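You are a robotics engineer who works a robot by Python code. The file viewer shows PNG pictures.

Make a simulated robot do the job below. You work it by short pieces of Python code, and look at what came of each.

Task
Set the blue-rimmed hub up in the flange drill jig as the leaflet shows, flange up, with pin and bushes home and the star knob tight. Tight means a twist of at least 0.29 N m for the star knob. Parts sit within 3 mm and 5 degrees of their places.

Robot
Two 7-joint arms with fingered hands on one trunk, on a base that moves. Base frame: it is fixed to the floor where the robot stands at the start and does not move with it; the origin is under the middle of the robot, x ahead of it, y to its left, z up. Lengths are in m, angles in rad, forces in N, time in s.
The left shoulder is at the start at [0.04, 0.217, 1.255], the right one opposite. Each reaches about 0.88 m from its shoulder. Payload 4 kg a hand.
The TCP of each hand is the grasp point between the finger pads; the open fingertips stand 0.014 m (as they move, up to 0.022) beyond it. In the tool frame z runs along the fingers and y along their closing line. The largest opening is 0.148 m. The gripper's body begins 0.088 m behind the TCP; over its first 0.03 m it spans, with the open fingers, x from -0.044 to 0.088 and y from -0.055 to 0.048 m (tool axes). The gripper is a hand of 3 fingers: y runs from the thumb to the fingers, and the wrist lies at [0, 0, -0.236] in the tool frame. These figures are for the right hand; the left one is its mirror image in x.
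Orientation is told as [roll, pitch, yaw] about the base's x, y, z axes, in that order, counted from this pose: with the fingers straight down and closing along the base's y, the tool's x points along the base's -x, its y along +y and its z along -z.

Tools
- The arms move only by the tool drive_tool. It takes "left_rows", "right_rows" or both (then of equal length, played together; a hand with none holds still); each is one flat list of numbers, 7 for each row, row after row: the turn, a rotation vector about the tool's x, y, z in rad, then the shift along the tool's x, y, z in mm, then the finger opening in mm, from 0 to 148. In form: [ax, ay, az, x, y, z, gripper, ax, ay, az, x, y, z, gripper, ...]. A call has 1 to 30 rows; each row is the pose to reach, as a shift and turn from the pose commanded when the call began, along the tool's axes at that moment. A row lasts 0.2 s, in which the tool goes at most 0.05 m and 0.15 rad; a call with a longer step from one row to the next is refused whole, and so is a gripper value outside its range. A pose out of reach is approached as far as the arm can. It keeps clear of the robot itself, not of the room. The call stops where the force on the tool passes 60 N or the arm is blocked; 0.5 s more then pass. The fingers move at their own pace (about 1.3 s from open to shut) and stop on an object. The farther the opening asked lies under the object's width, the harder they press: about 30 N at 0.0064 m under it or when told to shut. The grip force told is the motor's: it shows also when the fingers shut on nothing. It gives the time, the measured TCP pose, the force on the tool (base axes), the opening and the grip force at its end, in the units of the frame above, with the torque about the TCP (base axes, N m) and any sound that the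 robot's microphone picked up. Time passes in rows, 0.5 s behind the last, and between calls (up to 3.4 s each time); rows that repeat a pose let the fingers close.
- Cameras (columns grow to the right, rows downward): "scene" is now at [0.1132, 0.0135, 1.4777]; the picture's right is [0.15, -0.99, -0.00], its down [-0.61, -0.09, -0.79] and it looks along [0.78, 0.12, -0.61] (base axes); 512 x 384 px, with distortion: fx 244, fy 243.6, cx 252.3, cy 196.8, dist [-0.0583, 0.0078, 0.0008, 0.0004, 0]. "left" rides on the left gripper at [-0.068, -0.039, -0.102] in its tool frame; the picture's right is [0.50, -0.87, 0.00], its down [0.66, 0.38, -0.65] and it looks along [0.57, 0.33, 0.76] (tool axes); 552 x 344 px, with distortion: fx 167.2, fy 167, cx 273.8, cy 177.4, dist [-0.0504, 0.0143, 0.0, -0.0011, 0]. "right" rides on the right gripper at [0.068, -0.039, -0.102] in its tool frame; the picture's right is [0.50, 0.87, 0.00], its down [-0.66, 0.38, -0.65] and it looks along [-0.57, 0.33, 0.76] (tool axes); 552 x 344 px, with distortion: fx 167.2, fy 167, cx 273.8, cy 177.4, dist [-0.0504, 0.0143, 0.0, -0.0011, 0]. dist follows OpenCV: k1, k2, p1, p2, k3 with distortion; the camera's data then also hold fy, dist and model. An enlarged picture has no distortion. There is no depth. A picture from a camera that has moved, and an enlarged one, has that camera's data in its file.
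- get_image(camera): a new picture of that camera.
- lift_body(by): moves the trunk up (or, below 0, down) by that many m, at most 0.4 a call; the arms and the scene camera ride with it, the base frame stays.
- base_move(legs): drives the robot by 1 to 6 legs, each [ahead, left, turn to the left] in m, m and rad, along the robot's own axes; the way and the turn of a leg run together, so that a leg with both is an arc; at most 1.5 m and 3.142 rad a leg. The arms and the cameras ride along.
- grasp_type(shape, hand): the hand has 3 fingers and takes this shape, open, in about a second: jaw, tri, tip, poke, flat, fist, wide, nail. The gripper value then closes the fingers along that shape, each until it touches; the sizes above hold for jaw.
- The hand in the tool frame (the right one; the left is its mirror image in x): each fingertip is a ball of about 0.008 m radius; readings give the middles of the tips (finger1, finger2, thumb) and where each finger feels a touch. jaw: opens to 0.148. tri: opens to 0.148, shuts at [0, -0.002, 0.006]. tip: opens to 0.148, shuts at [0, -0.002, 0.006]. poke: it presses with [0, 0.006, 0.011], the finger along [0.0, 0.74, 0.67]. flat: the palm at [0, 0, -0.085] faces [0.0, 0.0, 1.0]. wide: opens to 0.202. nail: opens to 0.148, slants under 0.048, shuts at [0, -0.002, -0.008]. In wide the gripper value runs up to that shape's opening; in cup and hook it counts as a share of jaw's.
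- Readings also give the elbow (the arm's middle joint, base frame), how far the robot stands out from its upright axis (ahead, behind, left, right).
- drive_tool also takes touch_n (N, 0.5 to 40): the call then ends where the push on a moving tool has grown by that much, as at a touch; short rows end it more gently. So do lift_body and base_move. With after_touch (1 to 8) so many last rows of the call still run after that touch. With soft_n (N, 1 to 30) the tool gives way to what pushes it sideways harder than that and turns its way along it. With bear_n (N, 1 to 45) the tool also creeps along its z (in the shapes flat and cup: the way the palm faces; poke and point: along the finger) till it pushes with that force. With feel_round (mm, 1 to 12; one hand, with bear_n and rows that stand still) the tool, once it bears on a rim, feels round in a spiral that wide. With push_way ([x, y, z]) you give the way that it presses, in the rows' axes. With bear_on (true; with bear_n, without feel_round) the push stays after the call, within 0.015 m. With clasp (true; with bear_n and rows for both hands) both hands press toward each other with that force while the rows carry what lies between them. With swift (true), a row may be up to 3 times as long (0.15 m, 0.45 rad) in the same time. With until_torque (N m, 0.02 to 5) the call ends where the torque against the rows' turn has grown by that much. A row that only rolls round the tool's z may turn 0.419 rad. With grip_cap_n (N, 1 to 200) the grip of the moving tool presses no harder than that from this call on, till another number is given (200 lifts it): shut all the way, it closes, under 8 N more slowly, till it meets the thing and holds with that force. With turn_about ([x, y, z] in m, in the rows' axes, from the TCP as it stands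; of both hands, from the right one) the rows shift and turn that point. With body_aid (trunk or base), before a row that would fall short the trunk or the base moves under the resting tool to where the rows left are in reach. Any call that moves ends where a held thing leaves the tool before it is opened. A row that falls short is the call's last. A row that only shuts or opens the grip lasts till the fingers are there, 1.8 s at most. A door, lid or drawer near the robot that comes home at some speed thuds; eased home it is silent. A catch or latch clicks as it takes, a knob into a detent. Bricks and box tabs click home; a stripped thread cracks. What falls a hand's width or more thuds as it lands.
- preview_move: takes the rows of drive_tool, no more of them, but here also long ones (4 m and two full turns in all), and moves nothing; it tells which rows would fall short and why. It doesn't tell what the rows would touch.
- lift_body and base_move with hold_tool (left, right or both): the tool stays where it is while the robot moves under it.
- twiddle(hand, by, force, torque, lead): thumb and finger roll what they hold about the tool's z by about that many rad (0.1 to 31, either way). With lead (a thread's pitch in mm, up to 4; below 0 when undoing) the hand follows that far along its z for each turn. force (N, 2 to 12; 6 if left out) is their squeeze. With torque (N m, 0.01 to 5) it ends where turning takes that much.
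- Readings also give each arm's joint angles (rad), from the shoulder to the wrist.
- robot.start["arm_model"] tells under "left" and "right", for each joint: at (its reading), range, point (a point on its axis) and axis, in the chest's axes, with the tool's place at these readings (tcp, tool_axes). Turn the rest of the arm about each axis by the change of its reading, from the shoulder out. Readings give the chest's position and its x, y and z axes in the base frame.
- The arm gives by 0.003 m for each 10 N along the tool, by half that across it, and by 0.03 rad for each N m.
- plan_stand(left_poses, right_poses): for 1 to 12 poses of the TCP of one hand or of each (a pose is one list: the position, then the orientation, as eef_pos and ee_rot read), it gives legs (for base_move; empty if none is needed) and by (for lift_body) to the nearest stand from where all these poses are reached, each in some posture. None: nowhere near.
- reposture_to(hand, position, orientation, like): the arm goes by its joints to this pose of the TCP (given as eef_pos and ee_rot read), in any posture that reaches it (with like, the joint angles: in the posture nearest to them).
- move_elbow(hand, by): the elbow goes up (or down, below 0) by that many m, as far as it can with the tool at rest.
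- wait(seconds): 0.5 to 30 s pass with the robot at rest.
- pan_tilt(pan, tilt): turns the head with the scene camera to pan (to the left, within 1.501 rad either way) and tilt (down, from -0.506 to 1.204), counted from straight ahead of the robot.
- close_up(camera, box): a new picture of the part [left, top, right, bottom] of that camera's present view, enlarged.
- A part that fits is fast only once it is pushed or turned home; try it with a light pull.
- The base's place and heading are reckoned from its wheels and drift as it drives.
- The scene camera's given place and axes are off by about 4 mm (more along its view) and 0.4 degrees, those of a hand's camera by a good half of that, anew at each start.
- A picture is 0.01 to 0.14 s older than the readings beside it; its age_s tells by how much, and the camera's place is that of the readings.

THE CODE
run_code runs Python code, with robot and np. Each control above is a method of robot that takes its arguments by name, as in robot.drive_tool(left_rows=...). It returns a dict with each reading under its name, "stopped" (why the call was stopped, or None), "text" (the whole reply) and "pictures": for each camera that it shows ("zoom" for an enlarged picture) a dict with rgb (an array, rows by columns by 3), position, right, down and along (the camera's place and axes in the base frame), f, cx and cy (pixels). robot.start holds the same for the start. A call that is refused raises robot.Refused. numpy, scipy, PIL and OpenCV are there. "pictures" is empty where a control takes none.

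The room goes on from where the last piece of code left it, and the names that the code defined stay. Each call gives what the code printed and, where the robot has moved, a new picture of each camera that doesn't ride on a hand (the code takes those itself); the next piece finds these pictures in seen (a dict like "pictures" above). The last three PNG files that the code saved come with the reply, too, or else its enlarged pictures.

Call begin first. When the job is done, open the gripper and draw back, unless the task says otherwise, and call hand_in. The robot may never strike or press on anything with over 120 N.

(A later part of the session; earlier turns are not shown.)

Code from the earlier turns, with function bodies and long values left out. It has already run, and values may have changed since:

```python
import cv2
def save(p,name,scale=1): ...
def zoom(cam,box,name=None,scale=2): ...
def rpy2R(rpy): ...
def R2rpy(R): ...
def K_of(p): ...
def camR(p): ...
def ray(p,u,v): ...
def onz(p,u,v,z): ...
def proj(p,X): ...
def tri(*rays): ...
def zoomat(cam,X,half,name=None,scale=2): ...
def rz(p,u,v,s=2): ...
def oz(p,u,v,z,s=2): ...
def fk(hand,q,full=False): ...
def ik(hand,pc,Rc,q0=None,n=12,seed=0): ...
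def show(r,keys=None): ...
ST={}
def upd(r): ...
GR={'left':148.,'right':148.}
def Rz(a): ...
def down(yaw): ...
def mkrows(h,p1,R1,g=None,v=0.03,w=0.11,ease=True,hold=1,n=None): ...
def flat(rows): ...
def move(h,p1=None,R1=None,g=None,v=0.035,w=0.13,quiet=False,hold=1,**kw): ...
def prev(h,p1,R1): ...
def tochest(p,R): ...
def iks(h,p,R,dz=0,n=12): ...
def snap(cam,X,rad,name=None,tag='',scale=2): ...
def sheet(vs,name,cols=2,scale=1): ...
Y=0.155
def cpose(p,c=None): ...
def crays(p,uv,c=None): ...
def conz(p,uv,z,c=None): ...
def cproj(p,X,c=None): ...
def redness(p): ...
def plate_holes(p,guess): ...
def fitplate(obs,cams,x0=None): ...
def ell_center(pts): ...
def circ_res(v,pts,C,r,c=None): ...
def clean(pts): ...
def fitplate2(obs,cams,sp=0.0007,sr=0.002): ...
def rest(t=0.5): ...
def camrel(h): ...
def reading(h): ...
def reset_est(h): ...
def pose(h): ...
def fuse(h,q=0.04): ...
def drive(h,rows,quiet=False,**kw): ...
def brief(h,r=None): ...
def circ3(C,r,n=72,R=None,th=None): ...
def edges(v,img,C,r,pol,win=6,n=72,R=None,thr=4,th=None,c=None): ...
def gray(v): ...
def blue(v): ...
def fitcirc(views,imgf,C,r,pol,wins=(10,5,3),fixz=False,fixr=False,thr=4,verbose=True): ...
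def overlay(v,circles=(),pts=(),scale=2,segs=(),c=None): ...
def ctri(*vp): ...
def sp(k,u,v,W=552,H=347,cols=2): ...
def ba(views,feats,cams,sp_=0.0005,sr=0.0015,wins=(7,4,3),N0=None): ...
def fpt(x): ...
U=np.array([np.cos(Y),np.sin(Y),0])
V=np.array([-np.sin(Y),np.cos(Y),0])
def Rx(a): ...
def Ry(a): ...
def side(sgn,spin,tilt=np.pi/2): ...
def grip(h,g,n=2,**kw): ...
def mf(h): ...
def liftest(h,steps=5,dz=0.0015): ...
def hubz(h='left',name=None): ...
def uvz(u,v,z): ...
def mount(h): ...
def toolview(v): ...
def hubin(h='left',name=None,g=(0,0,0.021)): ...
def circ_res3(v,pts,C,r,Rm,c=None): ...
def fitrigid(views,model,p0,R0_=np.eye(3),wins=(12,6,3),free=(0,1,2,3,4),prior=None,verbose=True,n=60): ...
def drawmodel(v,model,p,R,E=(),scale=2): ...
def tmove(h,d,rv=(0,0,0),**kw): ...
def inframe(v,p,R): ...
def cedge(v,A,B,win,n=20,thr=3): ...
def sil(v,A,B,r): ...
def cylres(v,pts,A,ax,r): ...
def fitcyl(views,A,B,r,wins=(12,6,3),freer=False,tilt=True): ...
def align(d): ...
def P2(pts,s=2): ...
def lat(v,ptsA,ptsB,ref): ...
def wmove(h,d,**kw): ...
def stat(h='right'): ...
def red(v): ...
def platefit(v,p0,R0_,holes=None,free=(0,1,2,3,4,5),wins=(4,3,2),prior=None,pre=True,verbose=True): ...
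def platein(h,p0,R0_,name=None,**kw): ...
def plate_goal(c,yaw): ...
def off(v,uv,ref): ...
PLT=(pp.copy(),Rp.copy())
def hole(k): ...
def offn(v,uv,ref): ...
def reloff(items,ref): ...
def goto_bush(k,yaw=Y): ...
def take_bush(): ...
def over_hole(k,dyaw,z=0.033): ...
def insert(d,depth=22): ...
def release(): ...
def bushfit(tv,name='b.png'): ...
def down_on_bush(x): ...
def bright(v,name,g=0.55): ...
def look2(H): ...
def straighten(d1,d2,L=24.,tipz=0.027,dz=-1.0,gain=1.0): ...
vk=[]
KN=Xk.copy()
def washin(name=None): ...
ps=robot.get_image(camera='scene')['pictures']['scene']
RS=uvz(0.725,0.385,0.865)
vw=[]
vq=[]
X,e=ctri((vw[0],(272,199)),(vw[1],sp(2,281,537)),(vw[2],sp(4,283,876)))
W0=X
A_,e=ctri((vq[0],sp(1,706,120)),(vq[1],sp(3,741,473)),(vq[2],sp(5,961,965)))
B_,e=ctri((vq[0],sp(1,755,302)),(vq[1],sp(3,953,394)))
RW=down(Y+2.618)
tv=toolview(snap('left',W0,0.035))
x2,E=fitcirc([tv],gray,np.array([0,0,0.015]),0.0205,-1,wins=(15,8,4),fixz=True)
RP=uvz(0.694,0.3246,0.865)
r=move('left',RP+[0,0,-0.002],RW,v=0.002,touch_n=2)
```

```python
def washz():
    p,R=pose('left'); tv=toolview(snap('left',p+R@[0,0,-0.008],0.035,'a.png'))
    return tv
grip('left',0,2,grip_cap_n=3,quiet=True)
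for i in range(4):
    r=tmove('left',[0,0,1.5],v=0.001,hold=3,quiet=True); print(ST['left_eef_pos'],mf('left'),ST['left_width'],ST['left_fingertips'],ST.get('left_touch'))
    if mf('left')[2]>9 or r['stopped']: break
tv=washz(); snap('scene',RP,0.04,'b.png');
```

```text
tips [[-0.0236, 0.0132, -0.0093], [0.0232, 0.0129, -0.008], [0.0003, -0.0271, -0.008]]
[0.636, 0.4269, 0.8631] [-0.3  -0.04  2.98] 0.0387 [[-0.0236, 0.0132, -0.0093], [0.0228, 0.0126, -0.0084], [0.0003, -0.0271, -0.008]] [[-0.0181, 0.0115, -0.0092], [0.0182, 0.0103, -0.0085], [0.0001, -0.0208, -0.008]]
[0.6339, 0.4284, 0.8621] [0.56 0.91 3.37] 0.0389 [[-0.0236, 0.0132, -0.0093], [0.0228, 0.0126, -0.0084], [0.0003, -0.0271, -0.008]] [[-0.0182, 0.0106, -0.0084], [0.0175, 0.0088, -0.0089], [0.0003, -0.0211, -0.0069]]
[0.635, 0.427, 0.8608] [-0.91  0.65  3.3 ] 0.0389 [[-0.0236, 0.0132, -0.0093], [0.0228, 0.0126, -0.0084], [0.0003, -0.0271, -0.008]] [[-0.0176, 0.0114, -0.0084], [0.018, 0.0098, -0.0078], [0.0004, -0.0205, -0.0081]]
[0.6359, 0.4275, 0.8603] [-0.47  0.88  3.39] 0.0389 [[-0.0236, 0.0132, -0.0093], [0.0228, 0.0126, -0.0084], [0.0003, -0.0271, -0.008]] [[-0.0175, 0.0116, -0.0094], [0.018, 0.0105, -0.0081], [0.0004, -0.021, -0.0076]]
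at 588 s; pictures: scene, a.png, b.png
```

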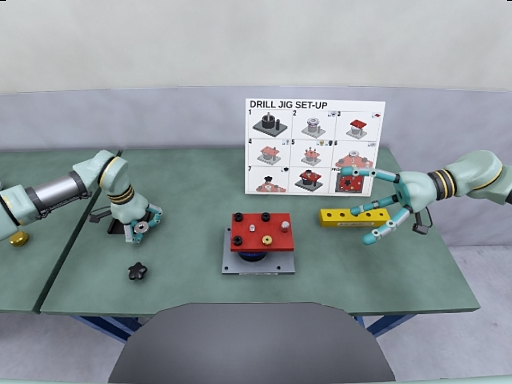

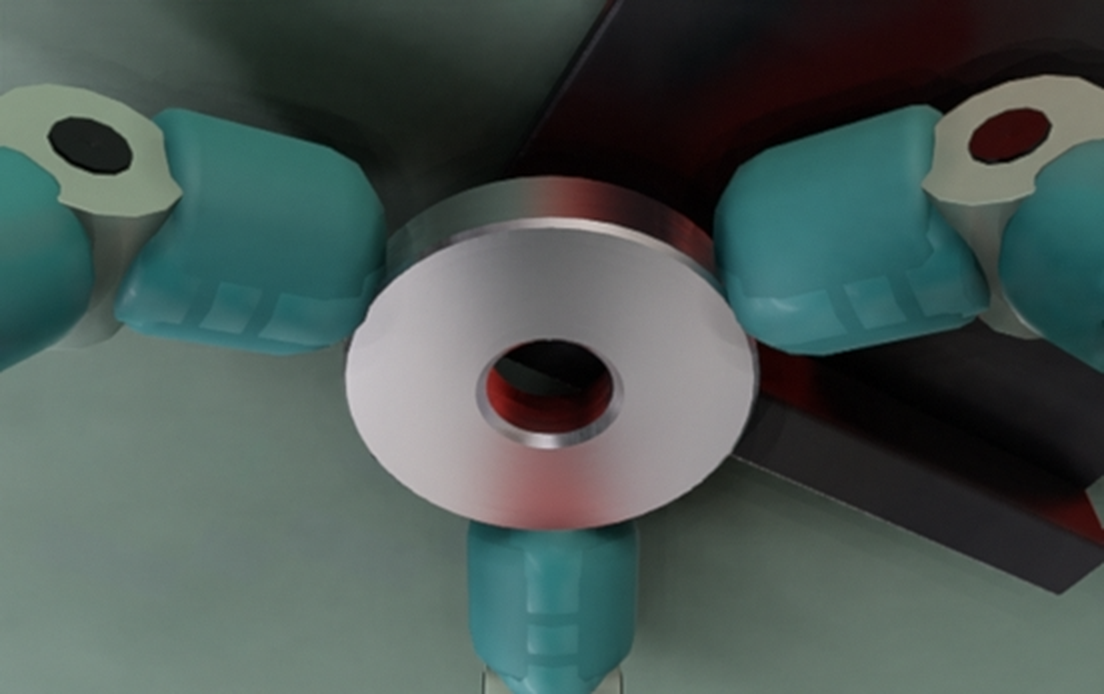

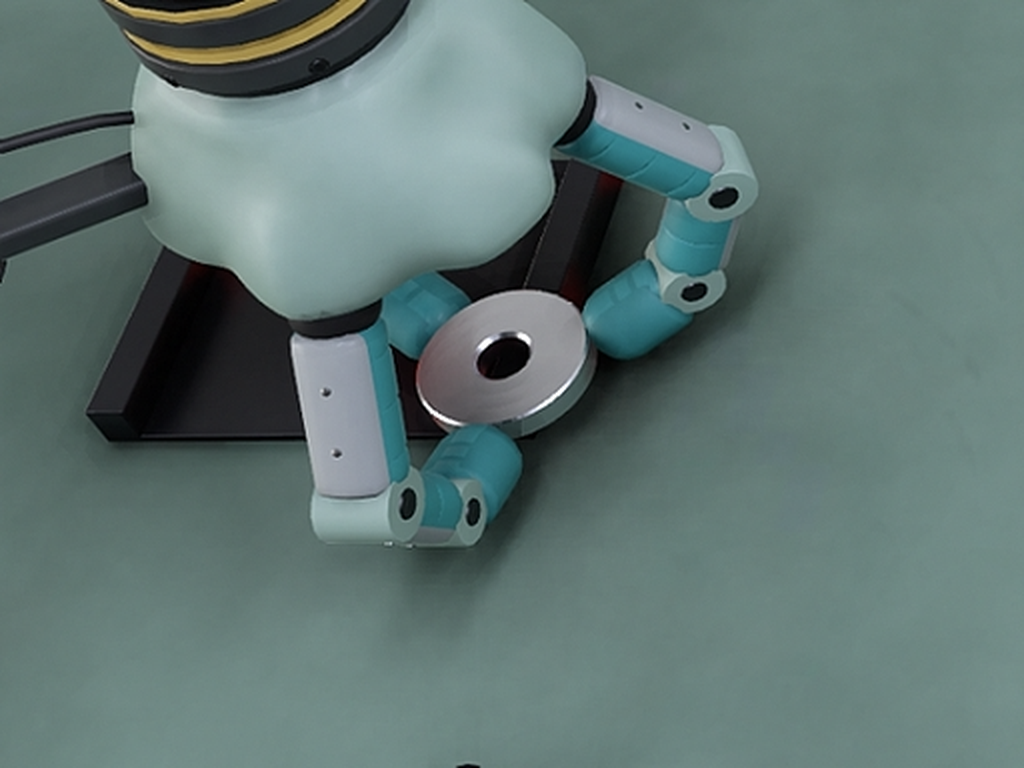

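```python
def washz(name='a.png'):
    p,R=pose('left'); tv=toolview(snap('left',p+R@[0,0,-0.008],0.035,name))
    c=P2([(0,0)]); 
    x,E=fitcirc([tv],gray,np.array([0,-0.0002,-0.012]),0.0207,-1,wins=(12,6,3),verbose=False,fixr=True)
    y,E=fitcirc([tv],gray,np.array([0,-0.0002,-0.012]),0.0207,-1,wins=(12,6,3),verbose=False,fixz=True)
    print(x*1000,y*1000,ST['left_width'],mf('left')); return tv
tmove('left',[0,0,0.7],v=0.001,hold=2,quiet=True)
grip('left',0,3,grip_cap_n=9,quiet=True); washz()
wmove('left',[0,0,8],v=0.002,hold=3); washz()
for i in range(2): rest(5); washz()
```

```text
tips [[-0.0227, 0.014, -0.0084], [0.022, 0.0132, -0.0091], [-0.0005, -0.0259, -0.0075]]
[  0.8422   1.1177 -12.5309  20.7   ] [  1.2634   1.364  -12.      20.8233] 0.0385 [-0.35  0.57  2.8 ]
left t 591.6 pos [0.6338 0.428  0.8652] est [0.6351 0.4276 0.8662] rot [0.002 0.003 2.766] F [-0.4, 0.2, -1.2] T [-0.02, 0.01, 0.01] w 0.0381 gf 9.2 | stop: None
   > left_mean force: [-0.2, 0.15, -0.73]
   > left_touch: [[-0.0184, 0.0113, -0.0091], [0.0177, 0.0095, -0.0091], [-0.0001, -0.021, -0.0079]]
   > right_mean force: [0.02, 0.27, 0.36]
[  0.7615   1.1185 -12.1589  20.7   ] [  0.8869   1.1919 -12.      20.7367] 0.0381 [-0.2   0.15 -0.73]
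[ -0.059    0.9673 -12.7223  20.7   ] [  0.5079   1.3019 -12.      20.8681] 0.0378 [ 0.06 -0.07 -0.99]
[  1.1757   1.2134 -11.7404  20.7   ] [  0.9706   1.0938 -12.      20.6402] 0.0375 [ 0.04 -0.06 -0.72]
at 602 s; pictures: scene, a.png
```

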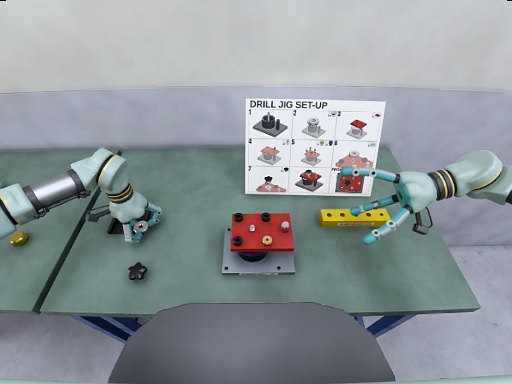

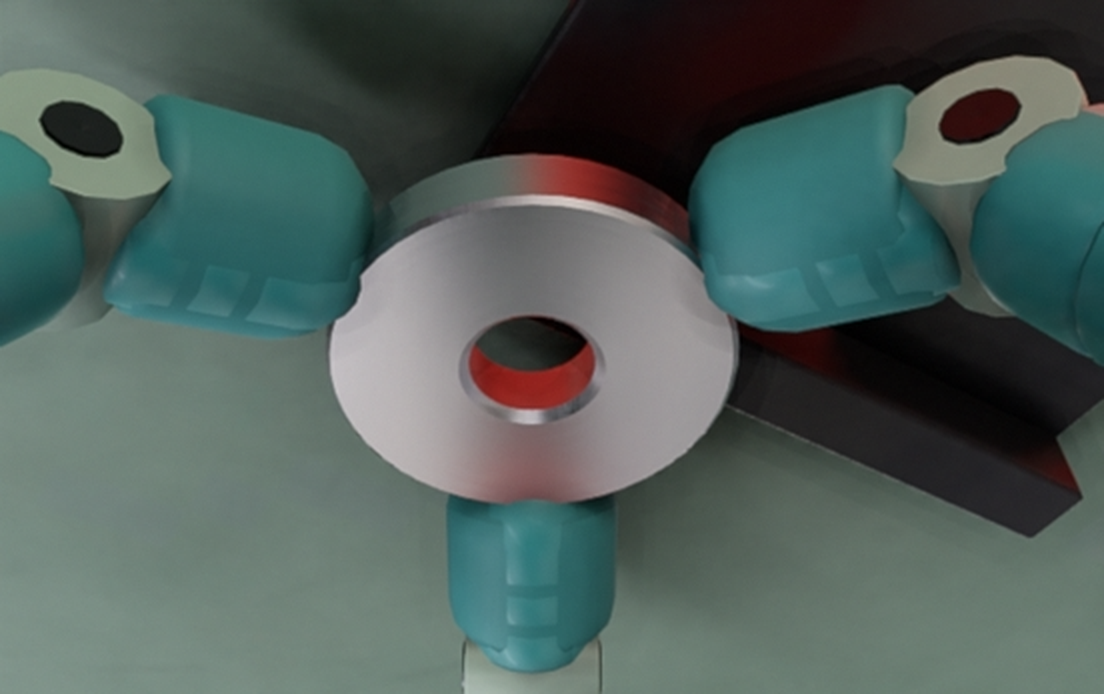

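```python
def chk(r): assert not r['stopped'], r['stopped']
move('right',uvz(0.60,-0.23,1.06),side(1,0.5,1.15),quiet=True)
chk(wmove('left',[0,0,20],v=0.01,quiet=True))
chk(move('left',uvz(0.64,0.18,0.90),RW,v=0.015,quiet=True)); washz(None)
chk(move('left',uvz(0.63,0.16,1.0),RW,v=0.012,quiet=True))
SC=np.r_[PLT[0][:2]+[-0.0005,0],0.973]
chk(move('left',SC+[0,0,0.027],RW,v=0.015,quiet=True))
chk(move('left',SC+[0,0,0.003],RW,v=0.006,hold=3,touch_n=2))
washz(None)
vl=snap('left',SC,0.035,'a.png'); vr=snap('right',SC,0.03,'b.png'); vs_=snap('scene',SC,0.04,'c.png')
```

```text
[  0.9499   1.264  -11.7333  20.7   ] [  0.7399   1.141  -12.      20.6386] 0.0374 [ 0.04 -0.06 -0.72]
left t 616.8 pos [0.6186 0.0932 0.976 ] est [0.6191 0.0944 0.976 ] rot [-0.002 -0.001  2.775] F [0.0, -0.1, -0.9] T [-0.01, -0.04, -0.01] w 0.0376 gf 9.1 | stop: None
   > left_mean force: [-0.07, 0.06, -0.64]
   > left_touch: [[-0.0178, 0.011, -0.0091], [0.0177, 0.0103, -0.0087], [0.0009, -0.0215, -0.007]]
   > right_mean force: [0.15, -0.06, 0.03]
[ -1.4078  -0.4749 -14.1926  20.7   ] [  0.3083   0.5216 -12.      21.2189] 0.0376 [-0.07  0.06 -0.64]
at 617 s; pictures: scene, a.png, b.png, c.png
```

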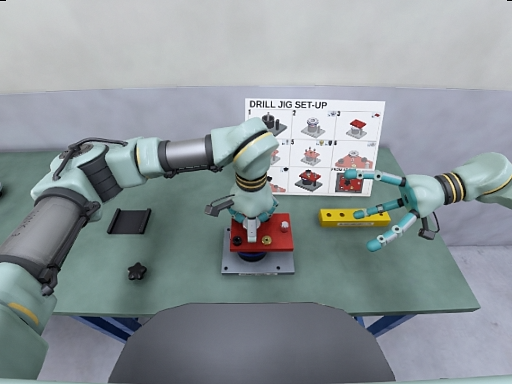

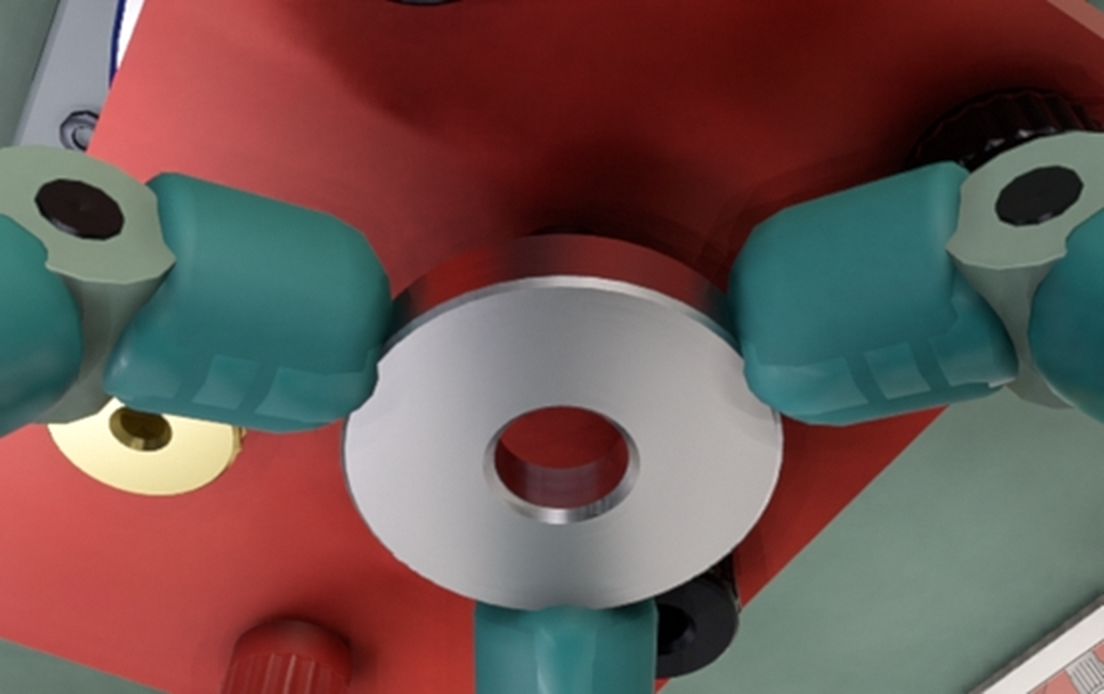

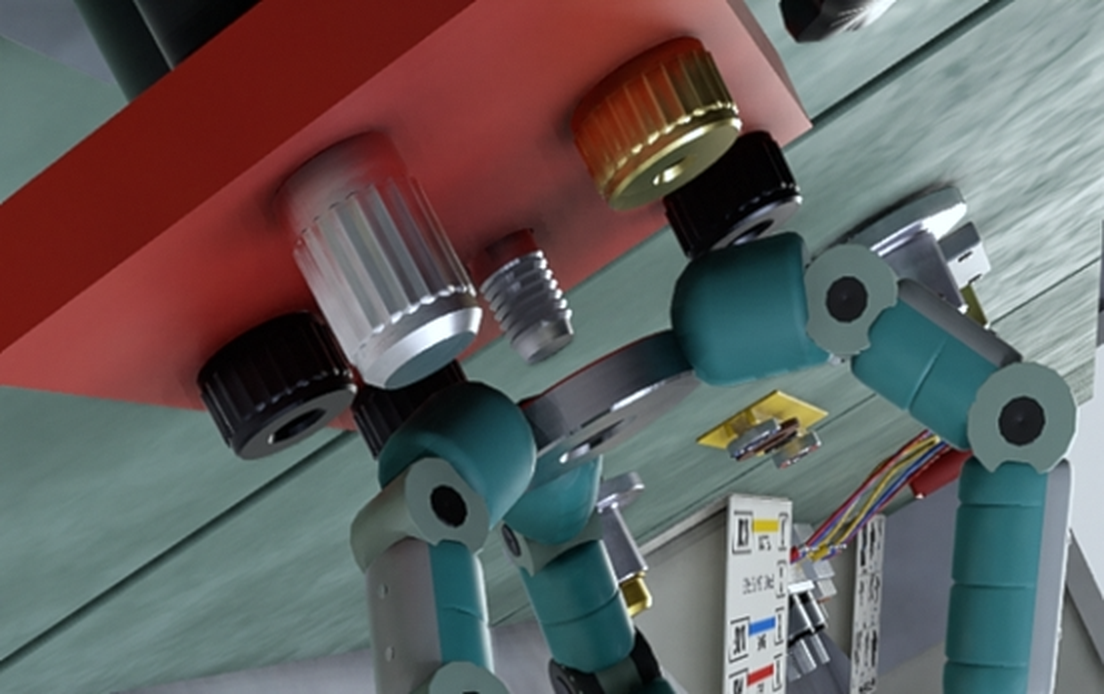

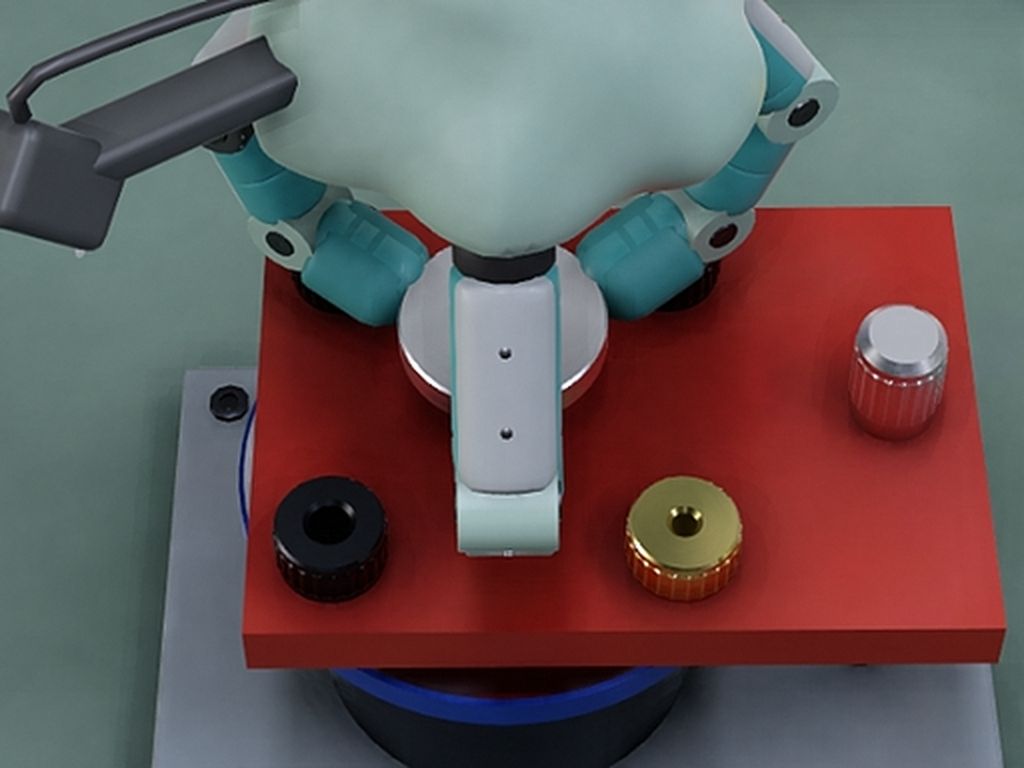

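```python
a,n=offn(vr,(592,441),SC); b,_=offn(vr,(549,350),SC); print(a-b,n)
du=((a-b)-n[1]*0.4)/n[0]; print(du)
wmove('left',[-du,-0.4,-2],v=0.002,hold=2,touch_n=2,quiet=True)
r=wmove('left',[0,0,-20],v=0.001,hold=2,touch_n=2)
vl=snap('left',SC,0.035,'a.png'); vr=snap('right',SC,0.03,'b.png')
```

```text
-0.5505804782117636 [-0.9829  0.1842]
0.6351373594238698
left t 621.2 pos [0.6186 0.094  0.9642] est [0.6186 0.094  0.9642] rot [-0.002 -0.003  2.775] F [0.4, 0.4, -0.3] T [-0.01, 0.05, 0.01] w 0.0377 gf 9.1 | stop: stopped in row 15 (left hand): the force on the tool changed by as much as was asked; the commanded pose now lies on the row's line, as far along as the tool got
   > left_touch: [[-0.0177, 0.011, -0.0086], [0.0181, 0.0097, -0.0093], [0.001, -0.0211, -0.0097]]
   > stopped in row 15 (left hand): the force on the tool changed by as much as was asked; the commanded pose now lies on the row's line, as far along as the tool got
at 621 s; pictures: scene, a.png, b.png
```

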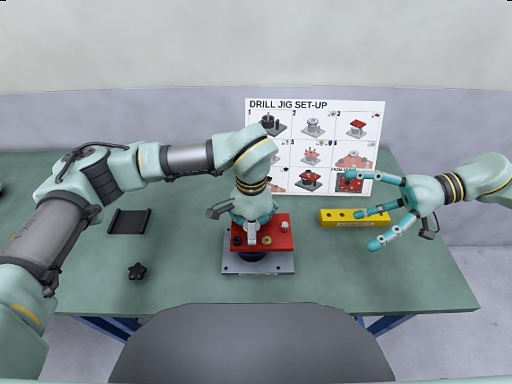

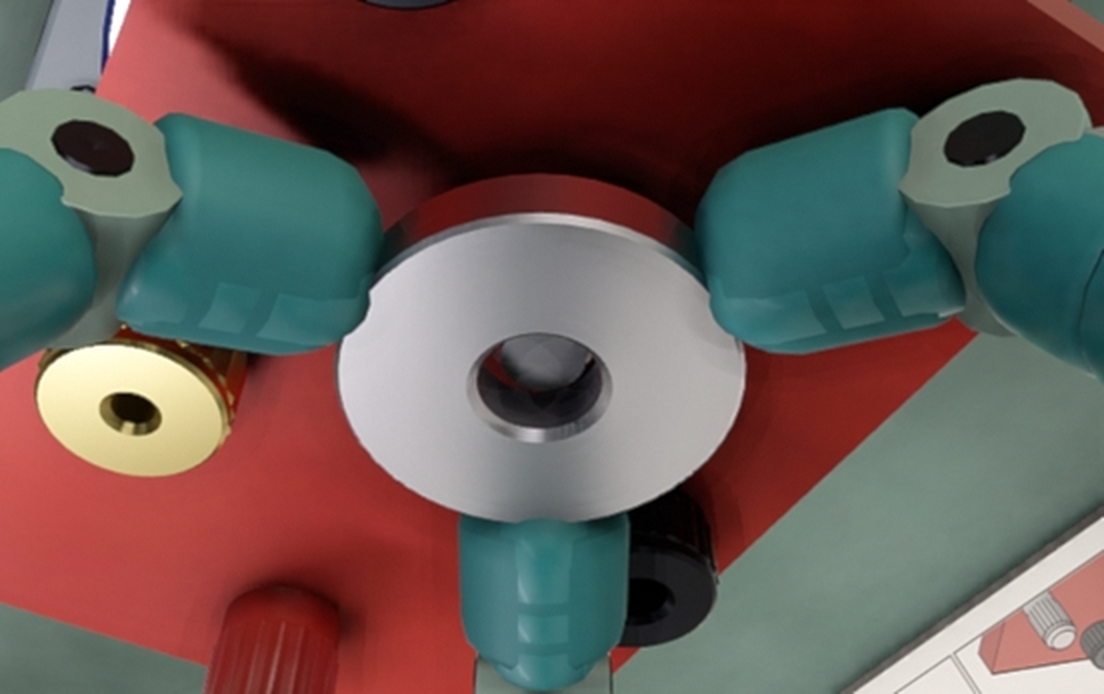

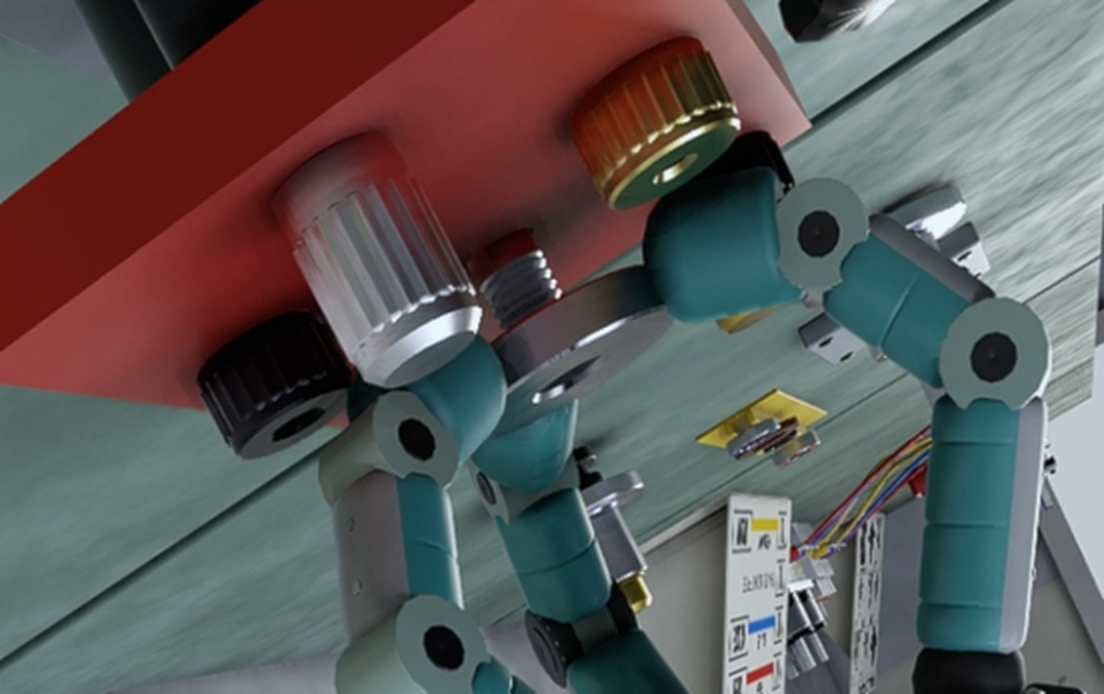

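```python
r=wmove('left',[0,0,-8],v=0.001,hold=2,touch_n=5,soft_n=1.5)
vl=snap('left',SC,0.035,'a.png'); vr=snap('right',SC,0.03,'b.png')
```

```text
left t 623.6 pos [0.6192 0.0942 0.9596] est [0.6192 0.0942 0.9596] rot [-0.003 -0.001  2.778] F [0.5, 0.1, 1.9] T [0.1, -0.02, 0.04] w 0.038 gf 9.1 | stop: stopped in row 10 (left hand): the force on the tool changed by as much as was asked; the commanded pose now lies on the row's line, as far along as the tool got
   > left_touch: [[-0.0176, 0.0112, -0.0085], [0.0177, 0.0108, -0.0087], [0.0013, -0.0237, -0.0081]]
   > stopped in row 10 (left hand): the force on the tool changed by as much as was asked; the commanded pose now lies on the row's line, as far along as the tool got
at 624 s; pictures: scene, a.png, b.png
```

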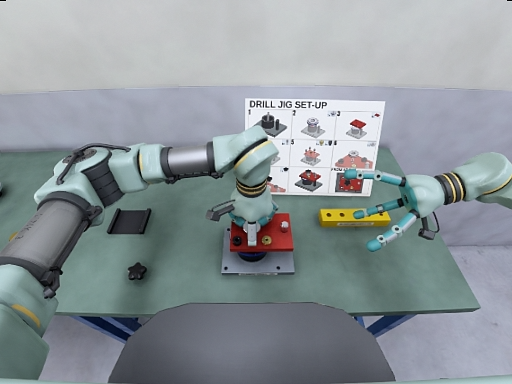

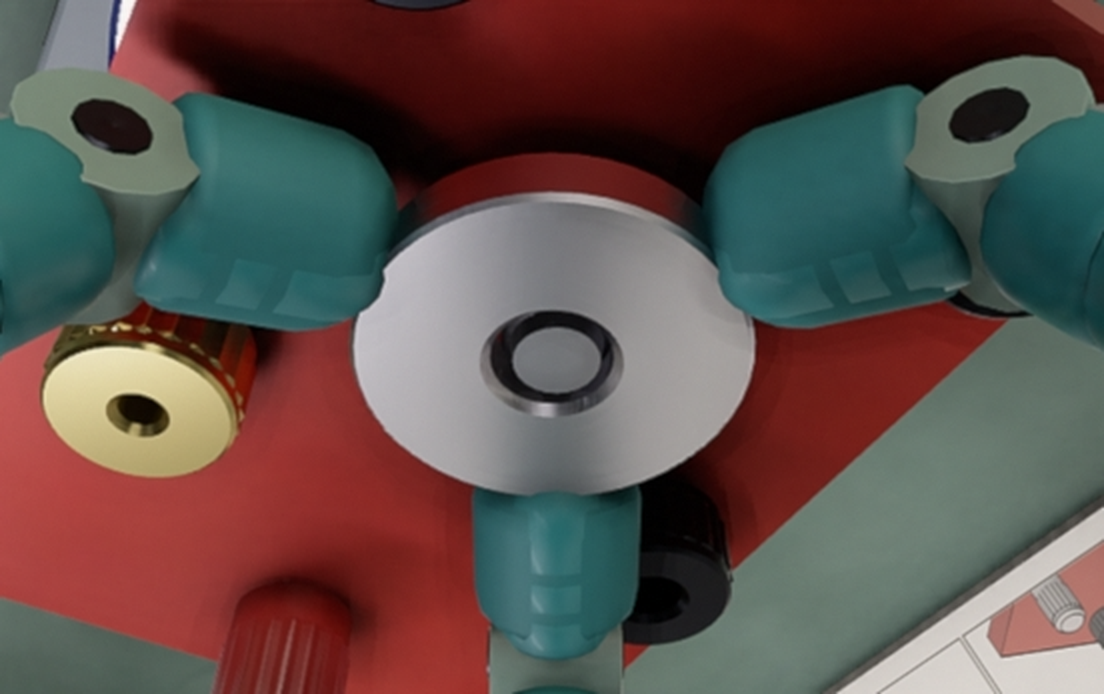

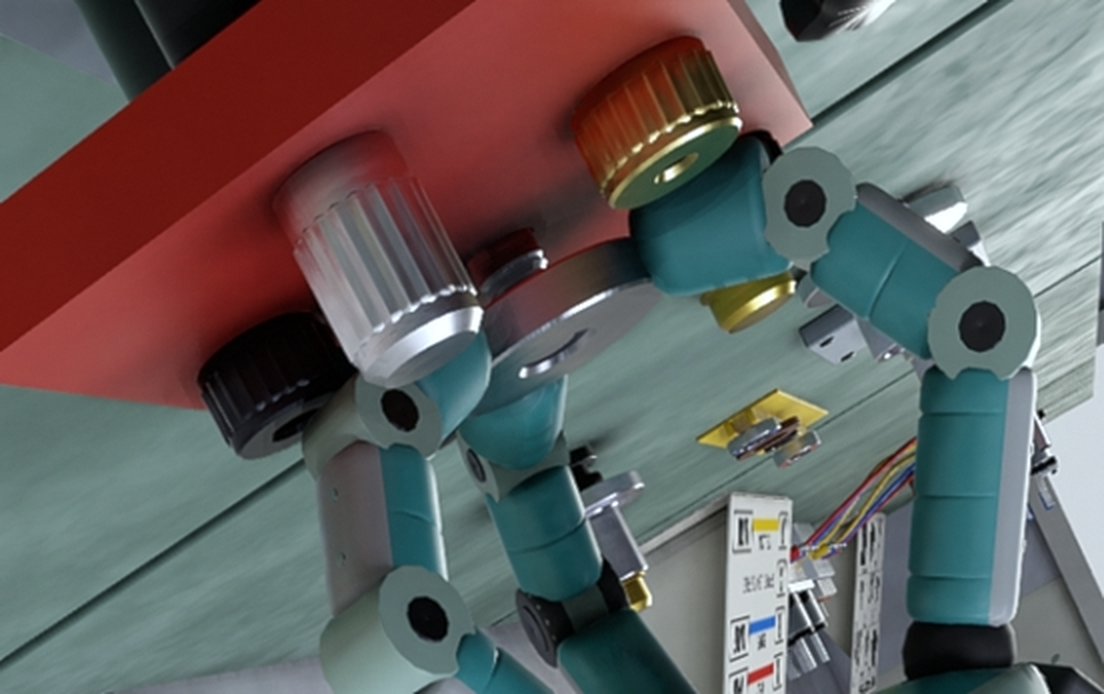

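```python
wmove('left',[0,0,1.5],v=0.001,hold=1,quiet=True)
grip('left',47,3,grip_cap_n=200)
wmove('left',[0,0,45],v=0.008,hold=2,touch_n=3)
vl=snap('left',SC-[0,0,0.01],0.05,'a.png'); vr=snap('right',SC,0.03,'b.png')
```

```text
left t 626.0 pos [0.6198 0.0952 0.962 ] est [0.6196 0.0949 0.9616] rot [0.    0.    2.776] F [0.7, 1.4, -0.2] T [0.01, -0.01, -0.02] w 0.0475 gf 0.0 | stop: None
   > left_mean force: [0.18, 0.07, -0.23]
   > right_mean force: [-0.12, 0.15, -0.06]
   tips [[-0.0271, 0.0158, -0.0093], [0.0261, 0.0149, -0.0084], [-0.0003, -0.0301, -0.0079]]
left t 628.5 pos [0.6194 0.0946 1.0055] est [0.6195 0.0948 1.0063] rot [0.    0.    2.776] F [-0.1, 0.3, -0.2] T [-0.01, 0.03, -0.01] w 0.048 gf 0.1 | stop: None
   > left_mean force: [-0.68, 0.34, 0.03]
   > right_mean force: [-0.2, -0.19, 0.04]
at 629 s; pictures: scene, a.png, b.png
```

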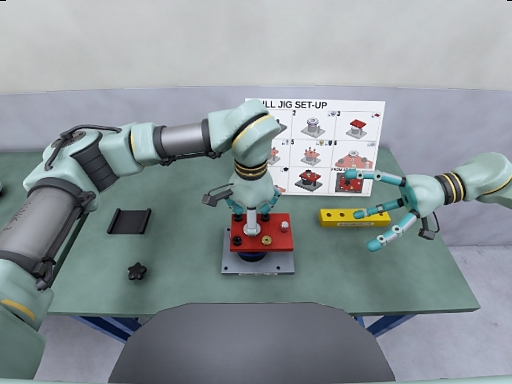

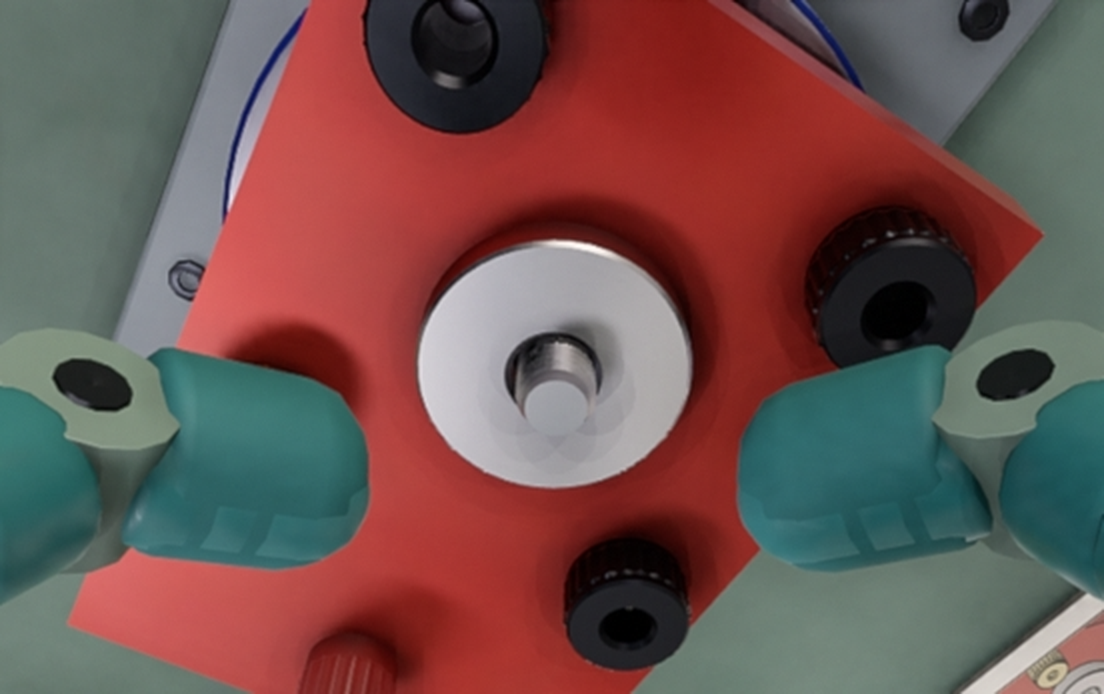

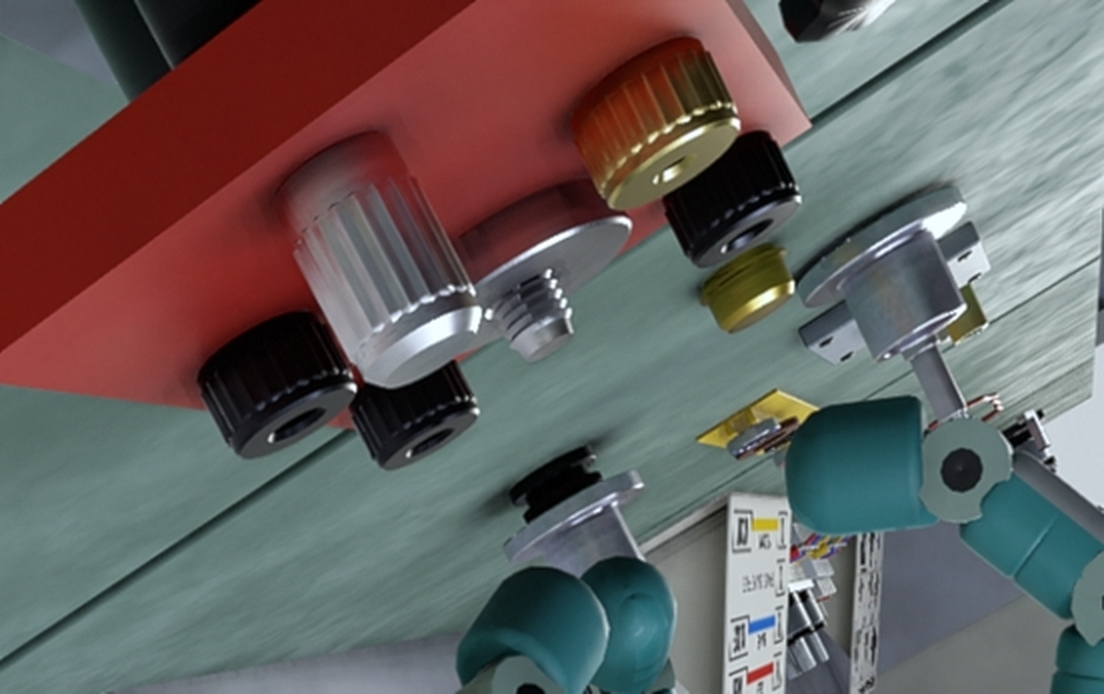

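```python
wmove('left',[0,0,30],quiet=True)
move('left',uvz(0.58,0.25,1.03),down(Y+3.0),quiet=True)
r=upd(robot.grasp_type(shape='jaw',hand='left')); GR['left']=148; reset_est('left')
PSI=np.radians(201)
move('left',KN+[0,0,0.035],down(Y+PSI),g=66,hold=3)
vk1=snap('left',KN-[0,0,0.005],0.04)
def rectify(v,C,half=0.04,n=640,ax=(U,V)):
    s=np.linspace(half,-half,n); A,B=np.meshgrid(s,s,indexing='ij')
    P=C+A[...,None]*ax[0]+B[...,None]*ax[1]
    uv=cproj(v,P.reshape(-1,3)).reshape(n,n,2).astype(np.float32)
    return cv2.remap(np.ascontiguousarray(v['rgb']),uv[...,0],uv[...,1],cv2.INTER_CUBIC)
ims=[]
for v in (vk1,vk[0],vk[1]):
    im=rectify(v,np.r_[KN[:2],0.8815],0.035,500); im=(255*(im/255.)**0.7).astype(np.uint8)
    for rr in(17,24): cv2.circle(im,(250,250),int(rr/35*250),(255,255,0),1)
    for a in range(5):
        t=np.radians(3+72*a); cv2.line(im,(250,250),(int(250-200*np.sin(t)),int(250-200*np.cos(t))),(0,255,255),1)
    ims.append(im)
sheet(ims,'a.png')
snap('right',KN,0.03,'b.png');
```

```text
left t 635.6 pos [0.5004 0.3762 0.9227] est [0.5011 0.3766 0.9215] rot [-0.007 -0.002 -2.618] F [0.5, -0.1, -0.3] T [-0.01, 0.0, -0.01] w 0.066 gf 0.1 | stop: None
   > left_mean force: [-0.15, -0.14, -0.33]
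   > right_mean force: [-0.03, -0.05, -0.01]
at 636 s; pictures: scene, a.png, b.png
```

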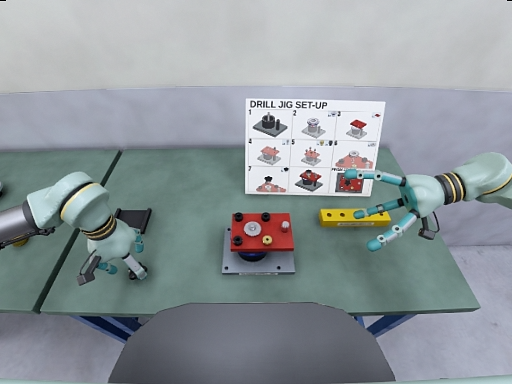

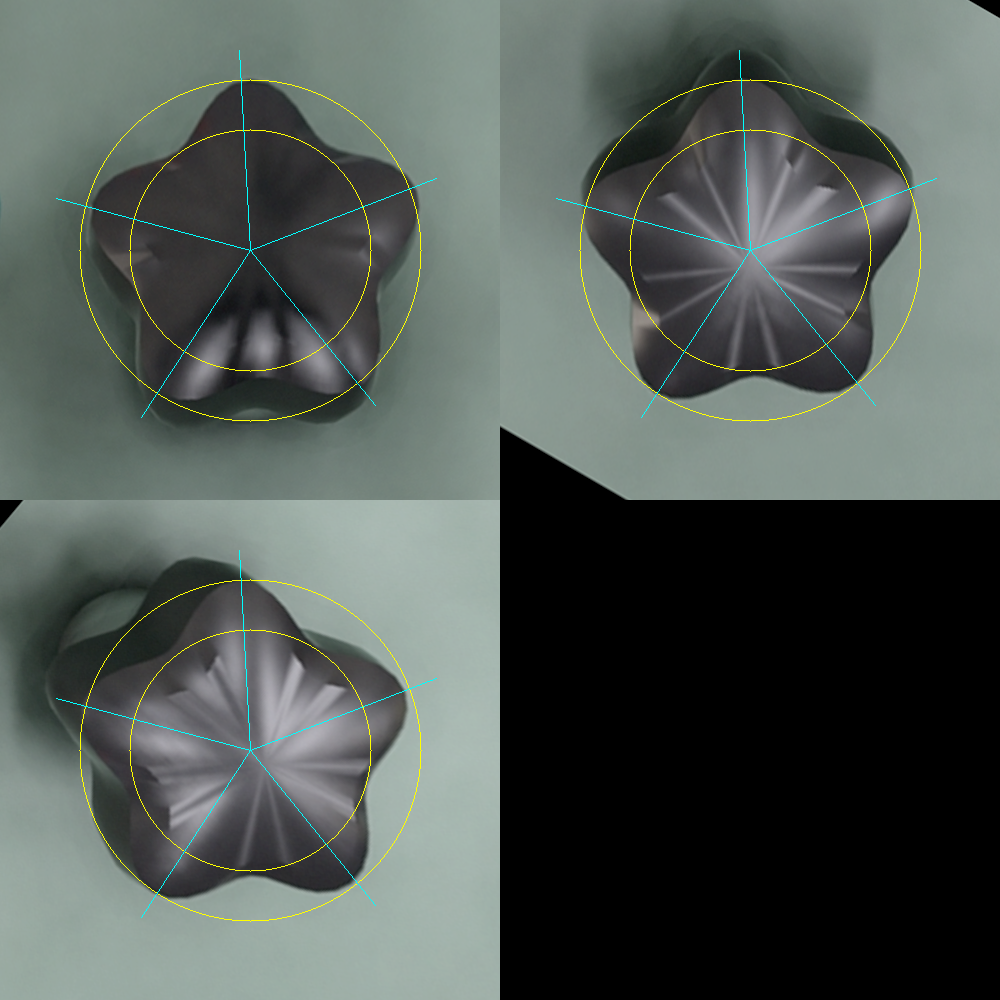

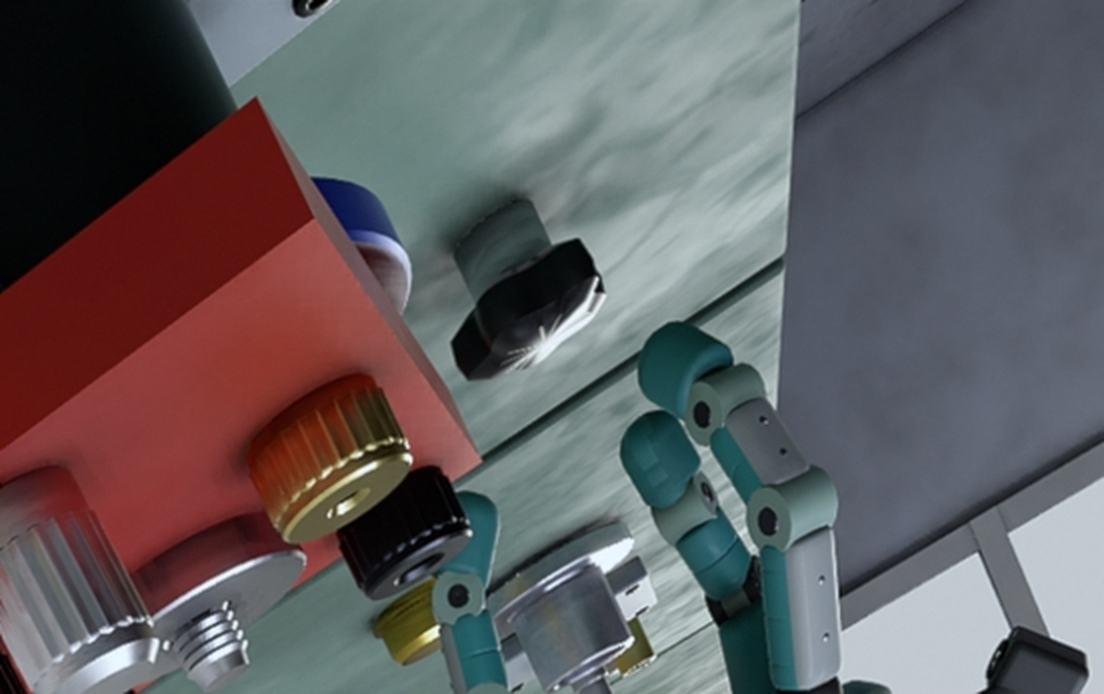

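```python
def w2tool(v,X):
    o,R=cpose(v); o2,R2=cpose(toolview(v)); return o2+R2@(R.T@(np.array(X)-o))
kt=w2tool(vk1,np.r_[KN[:2],0.8815]-0.0006*V); print(kt*1000)
tmove('left',[kt[0]*1000,kt[1]*1000+2.5,kt[2]*1000-12],v=0.01,touch_n=3,quiet=True)
r=tmove('left',[0,0,12.5],v=0.004,touch_n=3)
grip('left',56,2,quiet=True)
grip('left',0,6,grip_cap_n=6)
grip('left',0,3,grip_cap_n=18)
r=wmove('left',[0,0,10],v=0.003,hold=3); print(ST['left_fingertips'])
p,R=pose('left')
v=snap('left',p,0.04); bright(v,'a.png',0.7); snap('right',p,0.03,'b.png');
```

```text
[ 1.4262 -0.11   40.7389]
left t 638.6 pos [0.5039 0.3741 0.8791] est [0.5037 0.3744 0.8796] rot [-0.007 -0.002 -2.618] F [-0.3, 0.1, 0.4] T [-0.01, -0.01, -0.02] w 0.066 gf 0.1 | stop: None
   tips [[-0.0309, 0.018, 0.0057], [0.0311, 0.0178, 0.0064], [-0.0007, -0.0363, 0.0057]]
left t 642.0 pos [0.5038 0.3742 0.879 ] est [0.5037 0.3743 0.8794] rot [-0.007 -0.002 -2.618] F [0.3, 0.0, 0.1] T [0.03, 0.0, 0.04] w 0.0391 gf 5.9 | stop: None
   > left_mean force: [-0.03, 0.09, -0.03]
   > left_touch: [[-0.0189, 0.0091, 0.0058], [0.0196, 0.0095, 0.0054], [-0.0017, -0.0218, 0.0059]]
   > right_mean force: [0.05, -0.01, 0.03]
   tips [[-0.0221, 0.0127, 0.0066], [0.0233, 0.0141, 0.005], [-0.0006, -0.0284, 0.0058]]
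left t 642.8 pos [0.5038 0.3742 0.8789] est [0.5037 0.3743 0.8793] rot [-0.007 -0.002 -2.618] F [-0.8, 0.1, -0.7] T [0.0, 0.02, -0.03] w 0.0386 gf 18.3 | stop: None
   > left_mean force: [0.27, -0.05, -0.05]
   > left_touch: [[-0.0182, 0.0094, 0.0048], [0.0185, 0.0087, 0.0056], [0.0003, -0.0219, 0.0053]]
   > right_mean force: [-0.12, 0.05, -0.07]
   tips [[-0.0208, 0.0127, 0.0042], [0.0224, 0.0125, 0.0048], [-0.0003, -0.0275, 0.006]]
left t 644.5 pos [0.5024 0.3731 0.8887] est [0.5035 0.3741 0.8892] rot [-0.005 -0.002 -2.618] F [0.8, 0.3, -0.2] T [0.02, -0.01, 0.02] w 0.0389 gf 17.7 | stop: None
   > left_mean force: [0.0, 0.19, -0.57]
   > left_touch: [[-0.0189, 0.0077, 0.0046], [0.0191, 0.0089, 0.0048], [-0.0003, -0.0224, 0.0054]]
   > right_mean force: [0.19, 0.17, -0.01]
[[-0.0222, 0.0115, 0.0054], [0.0224, 0.0125, 0.0048], [-0.0003, -0.0275, 0.006]]
at 645 s; pictures: scene, a.png, b.png
```

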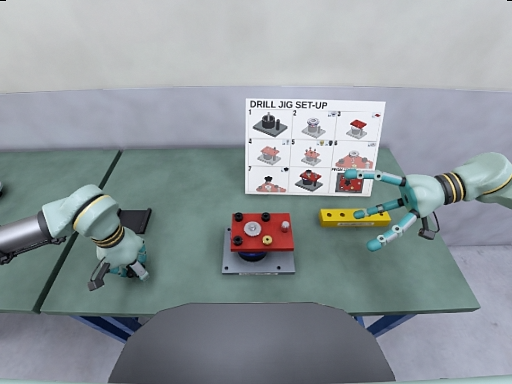

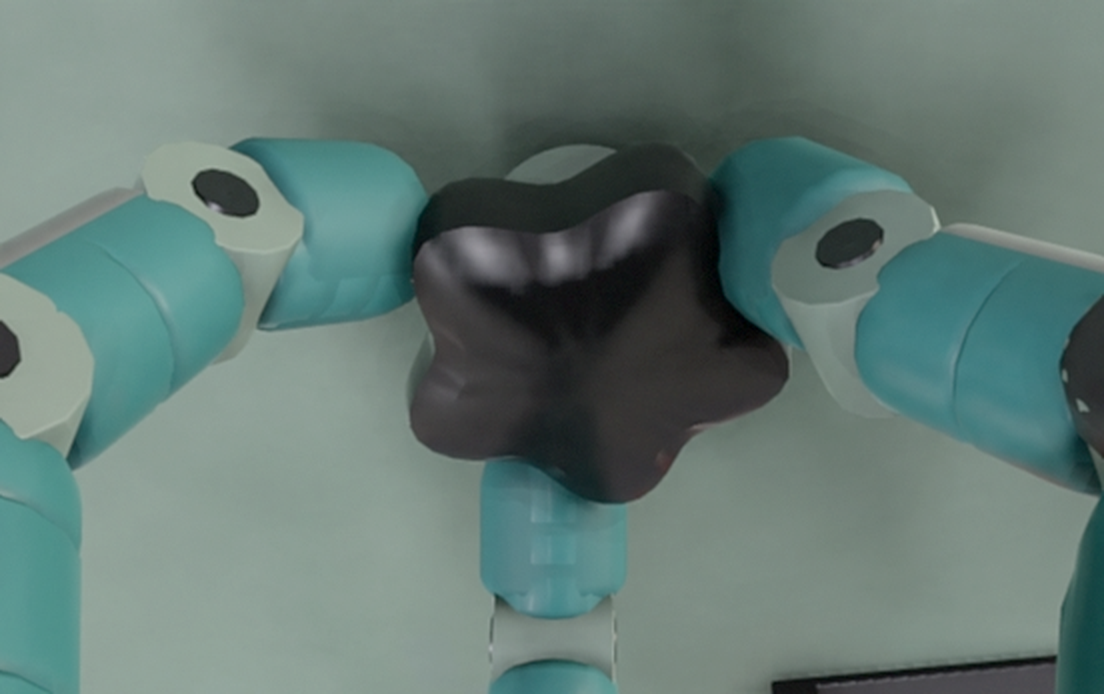

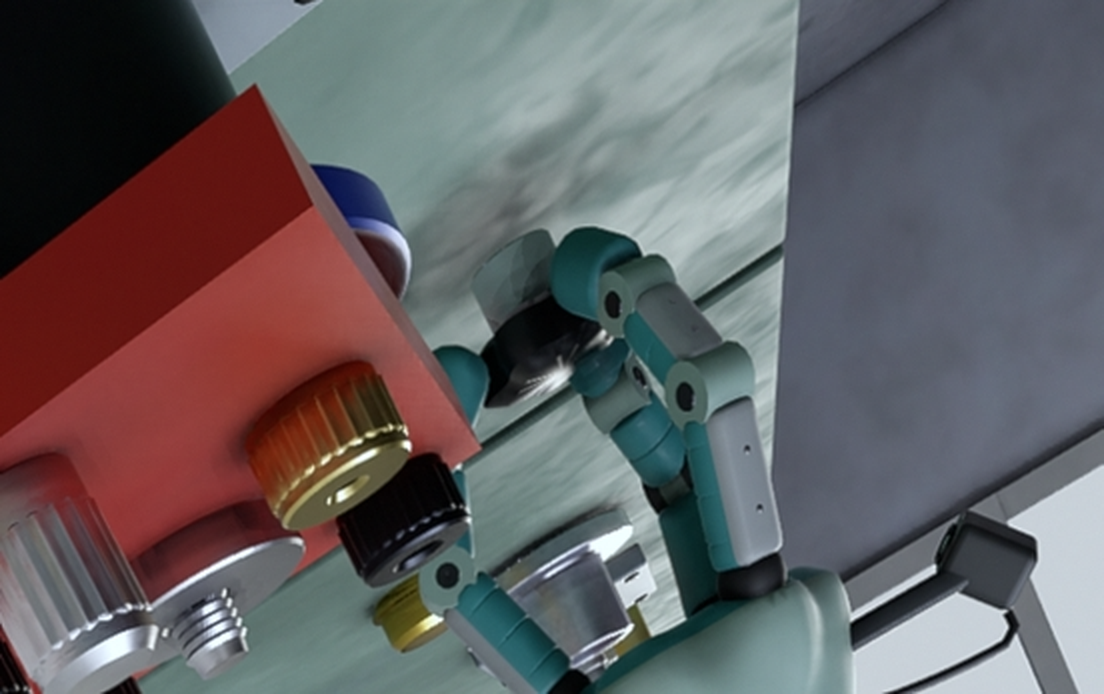

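```python
chk(wmove('left',[0,0,30],v=0.012,quiet=True))
chk(move('left',uvz(0.60,0.20,1.03),down(Y+3.3),v=0.02,quiet=True))
move('right',uvz(0.585,-0.21,1.045),side(1,0.5,1.2),quiet=True)
kc=np.array([0,-0.0035,0.030])
SL=np.r_[0.6193,0.0944,0.973]
kv=[]
for psi in (3.4,1.9,0.4,-1.1):
    R=down(Y+psi); chk(move('left',SL+[0,0,0.012]-R@kc,R,v=0.02,w=0.13,hold=2,quiet=True)); print(ST['left_joint angles'])
    v=snap('right',SL+[0,0,0.012],0.025); v['pose']=pose('left'); v['psi']=psi; kv.append(v)
sheet(kv,'a.png')
```

```text
[1.363, 0.218, -1.323, 1.813, -2.553, 2.276, 2.559]
[1.525, 0.246, -1.531, 1.827, -2.251, 1.965, 1.264]
[1.677, 0.248, -1.724, 1.827, -2.025, 1.709, -0.126]
[1.787, 0.222, -1.864, 1.812, -1.864, 1.527, -1.576]
at 665 s; pictures: scene, a.png
```

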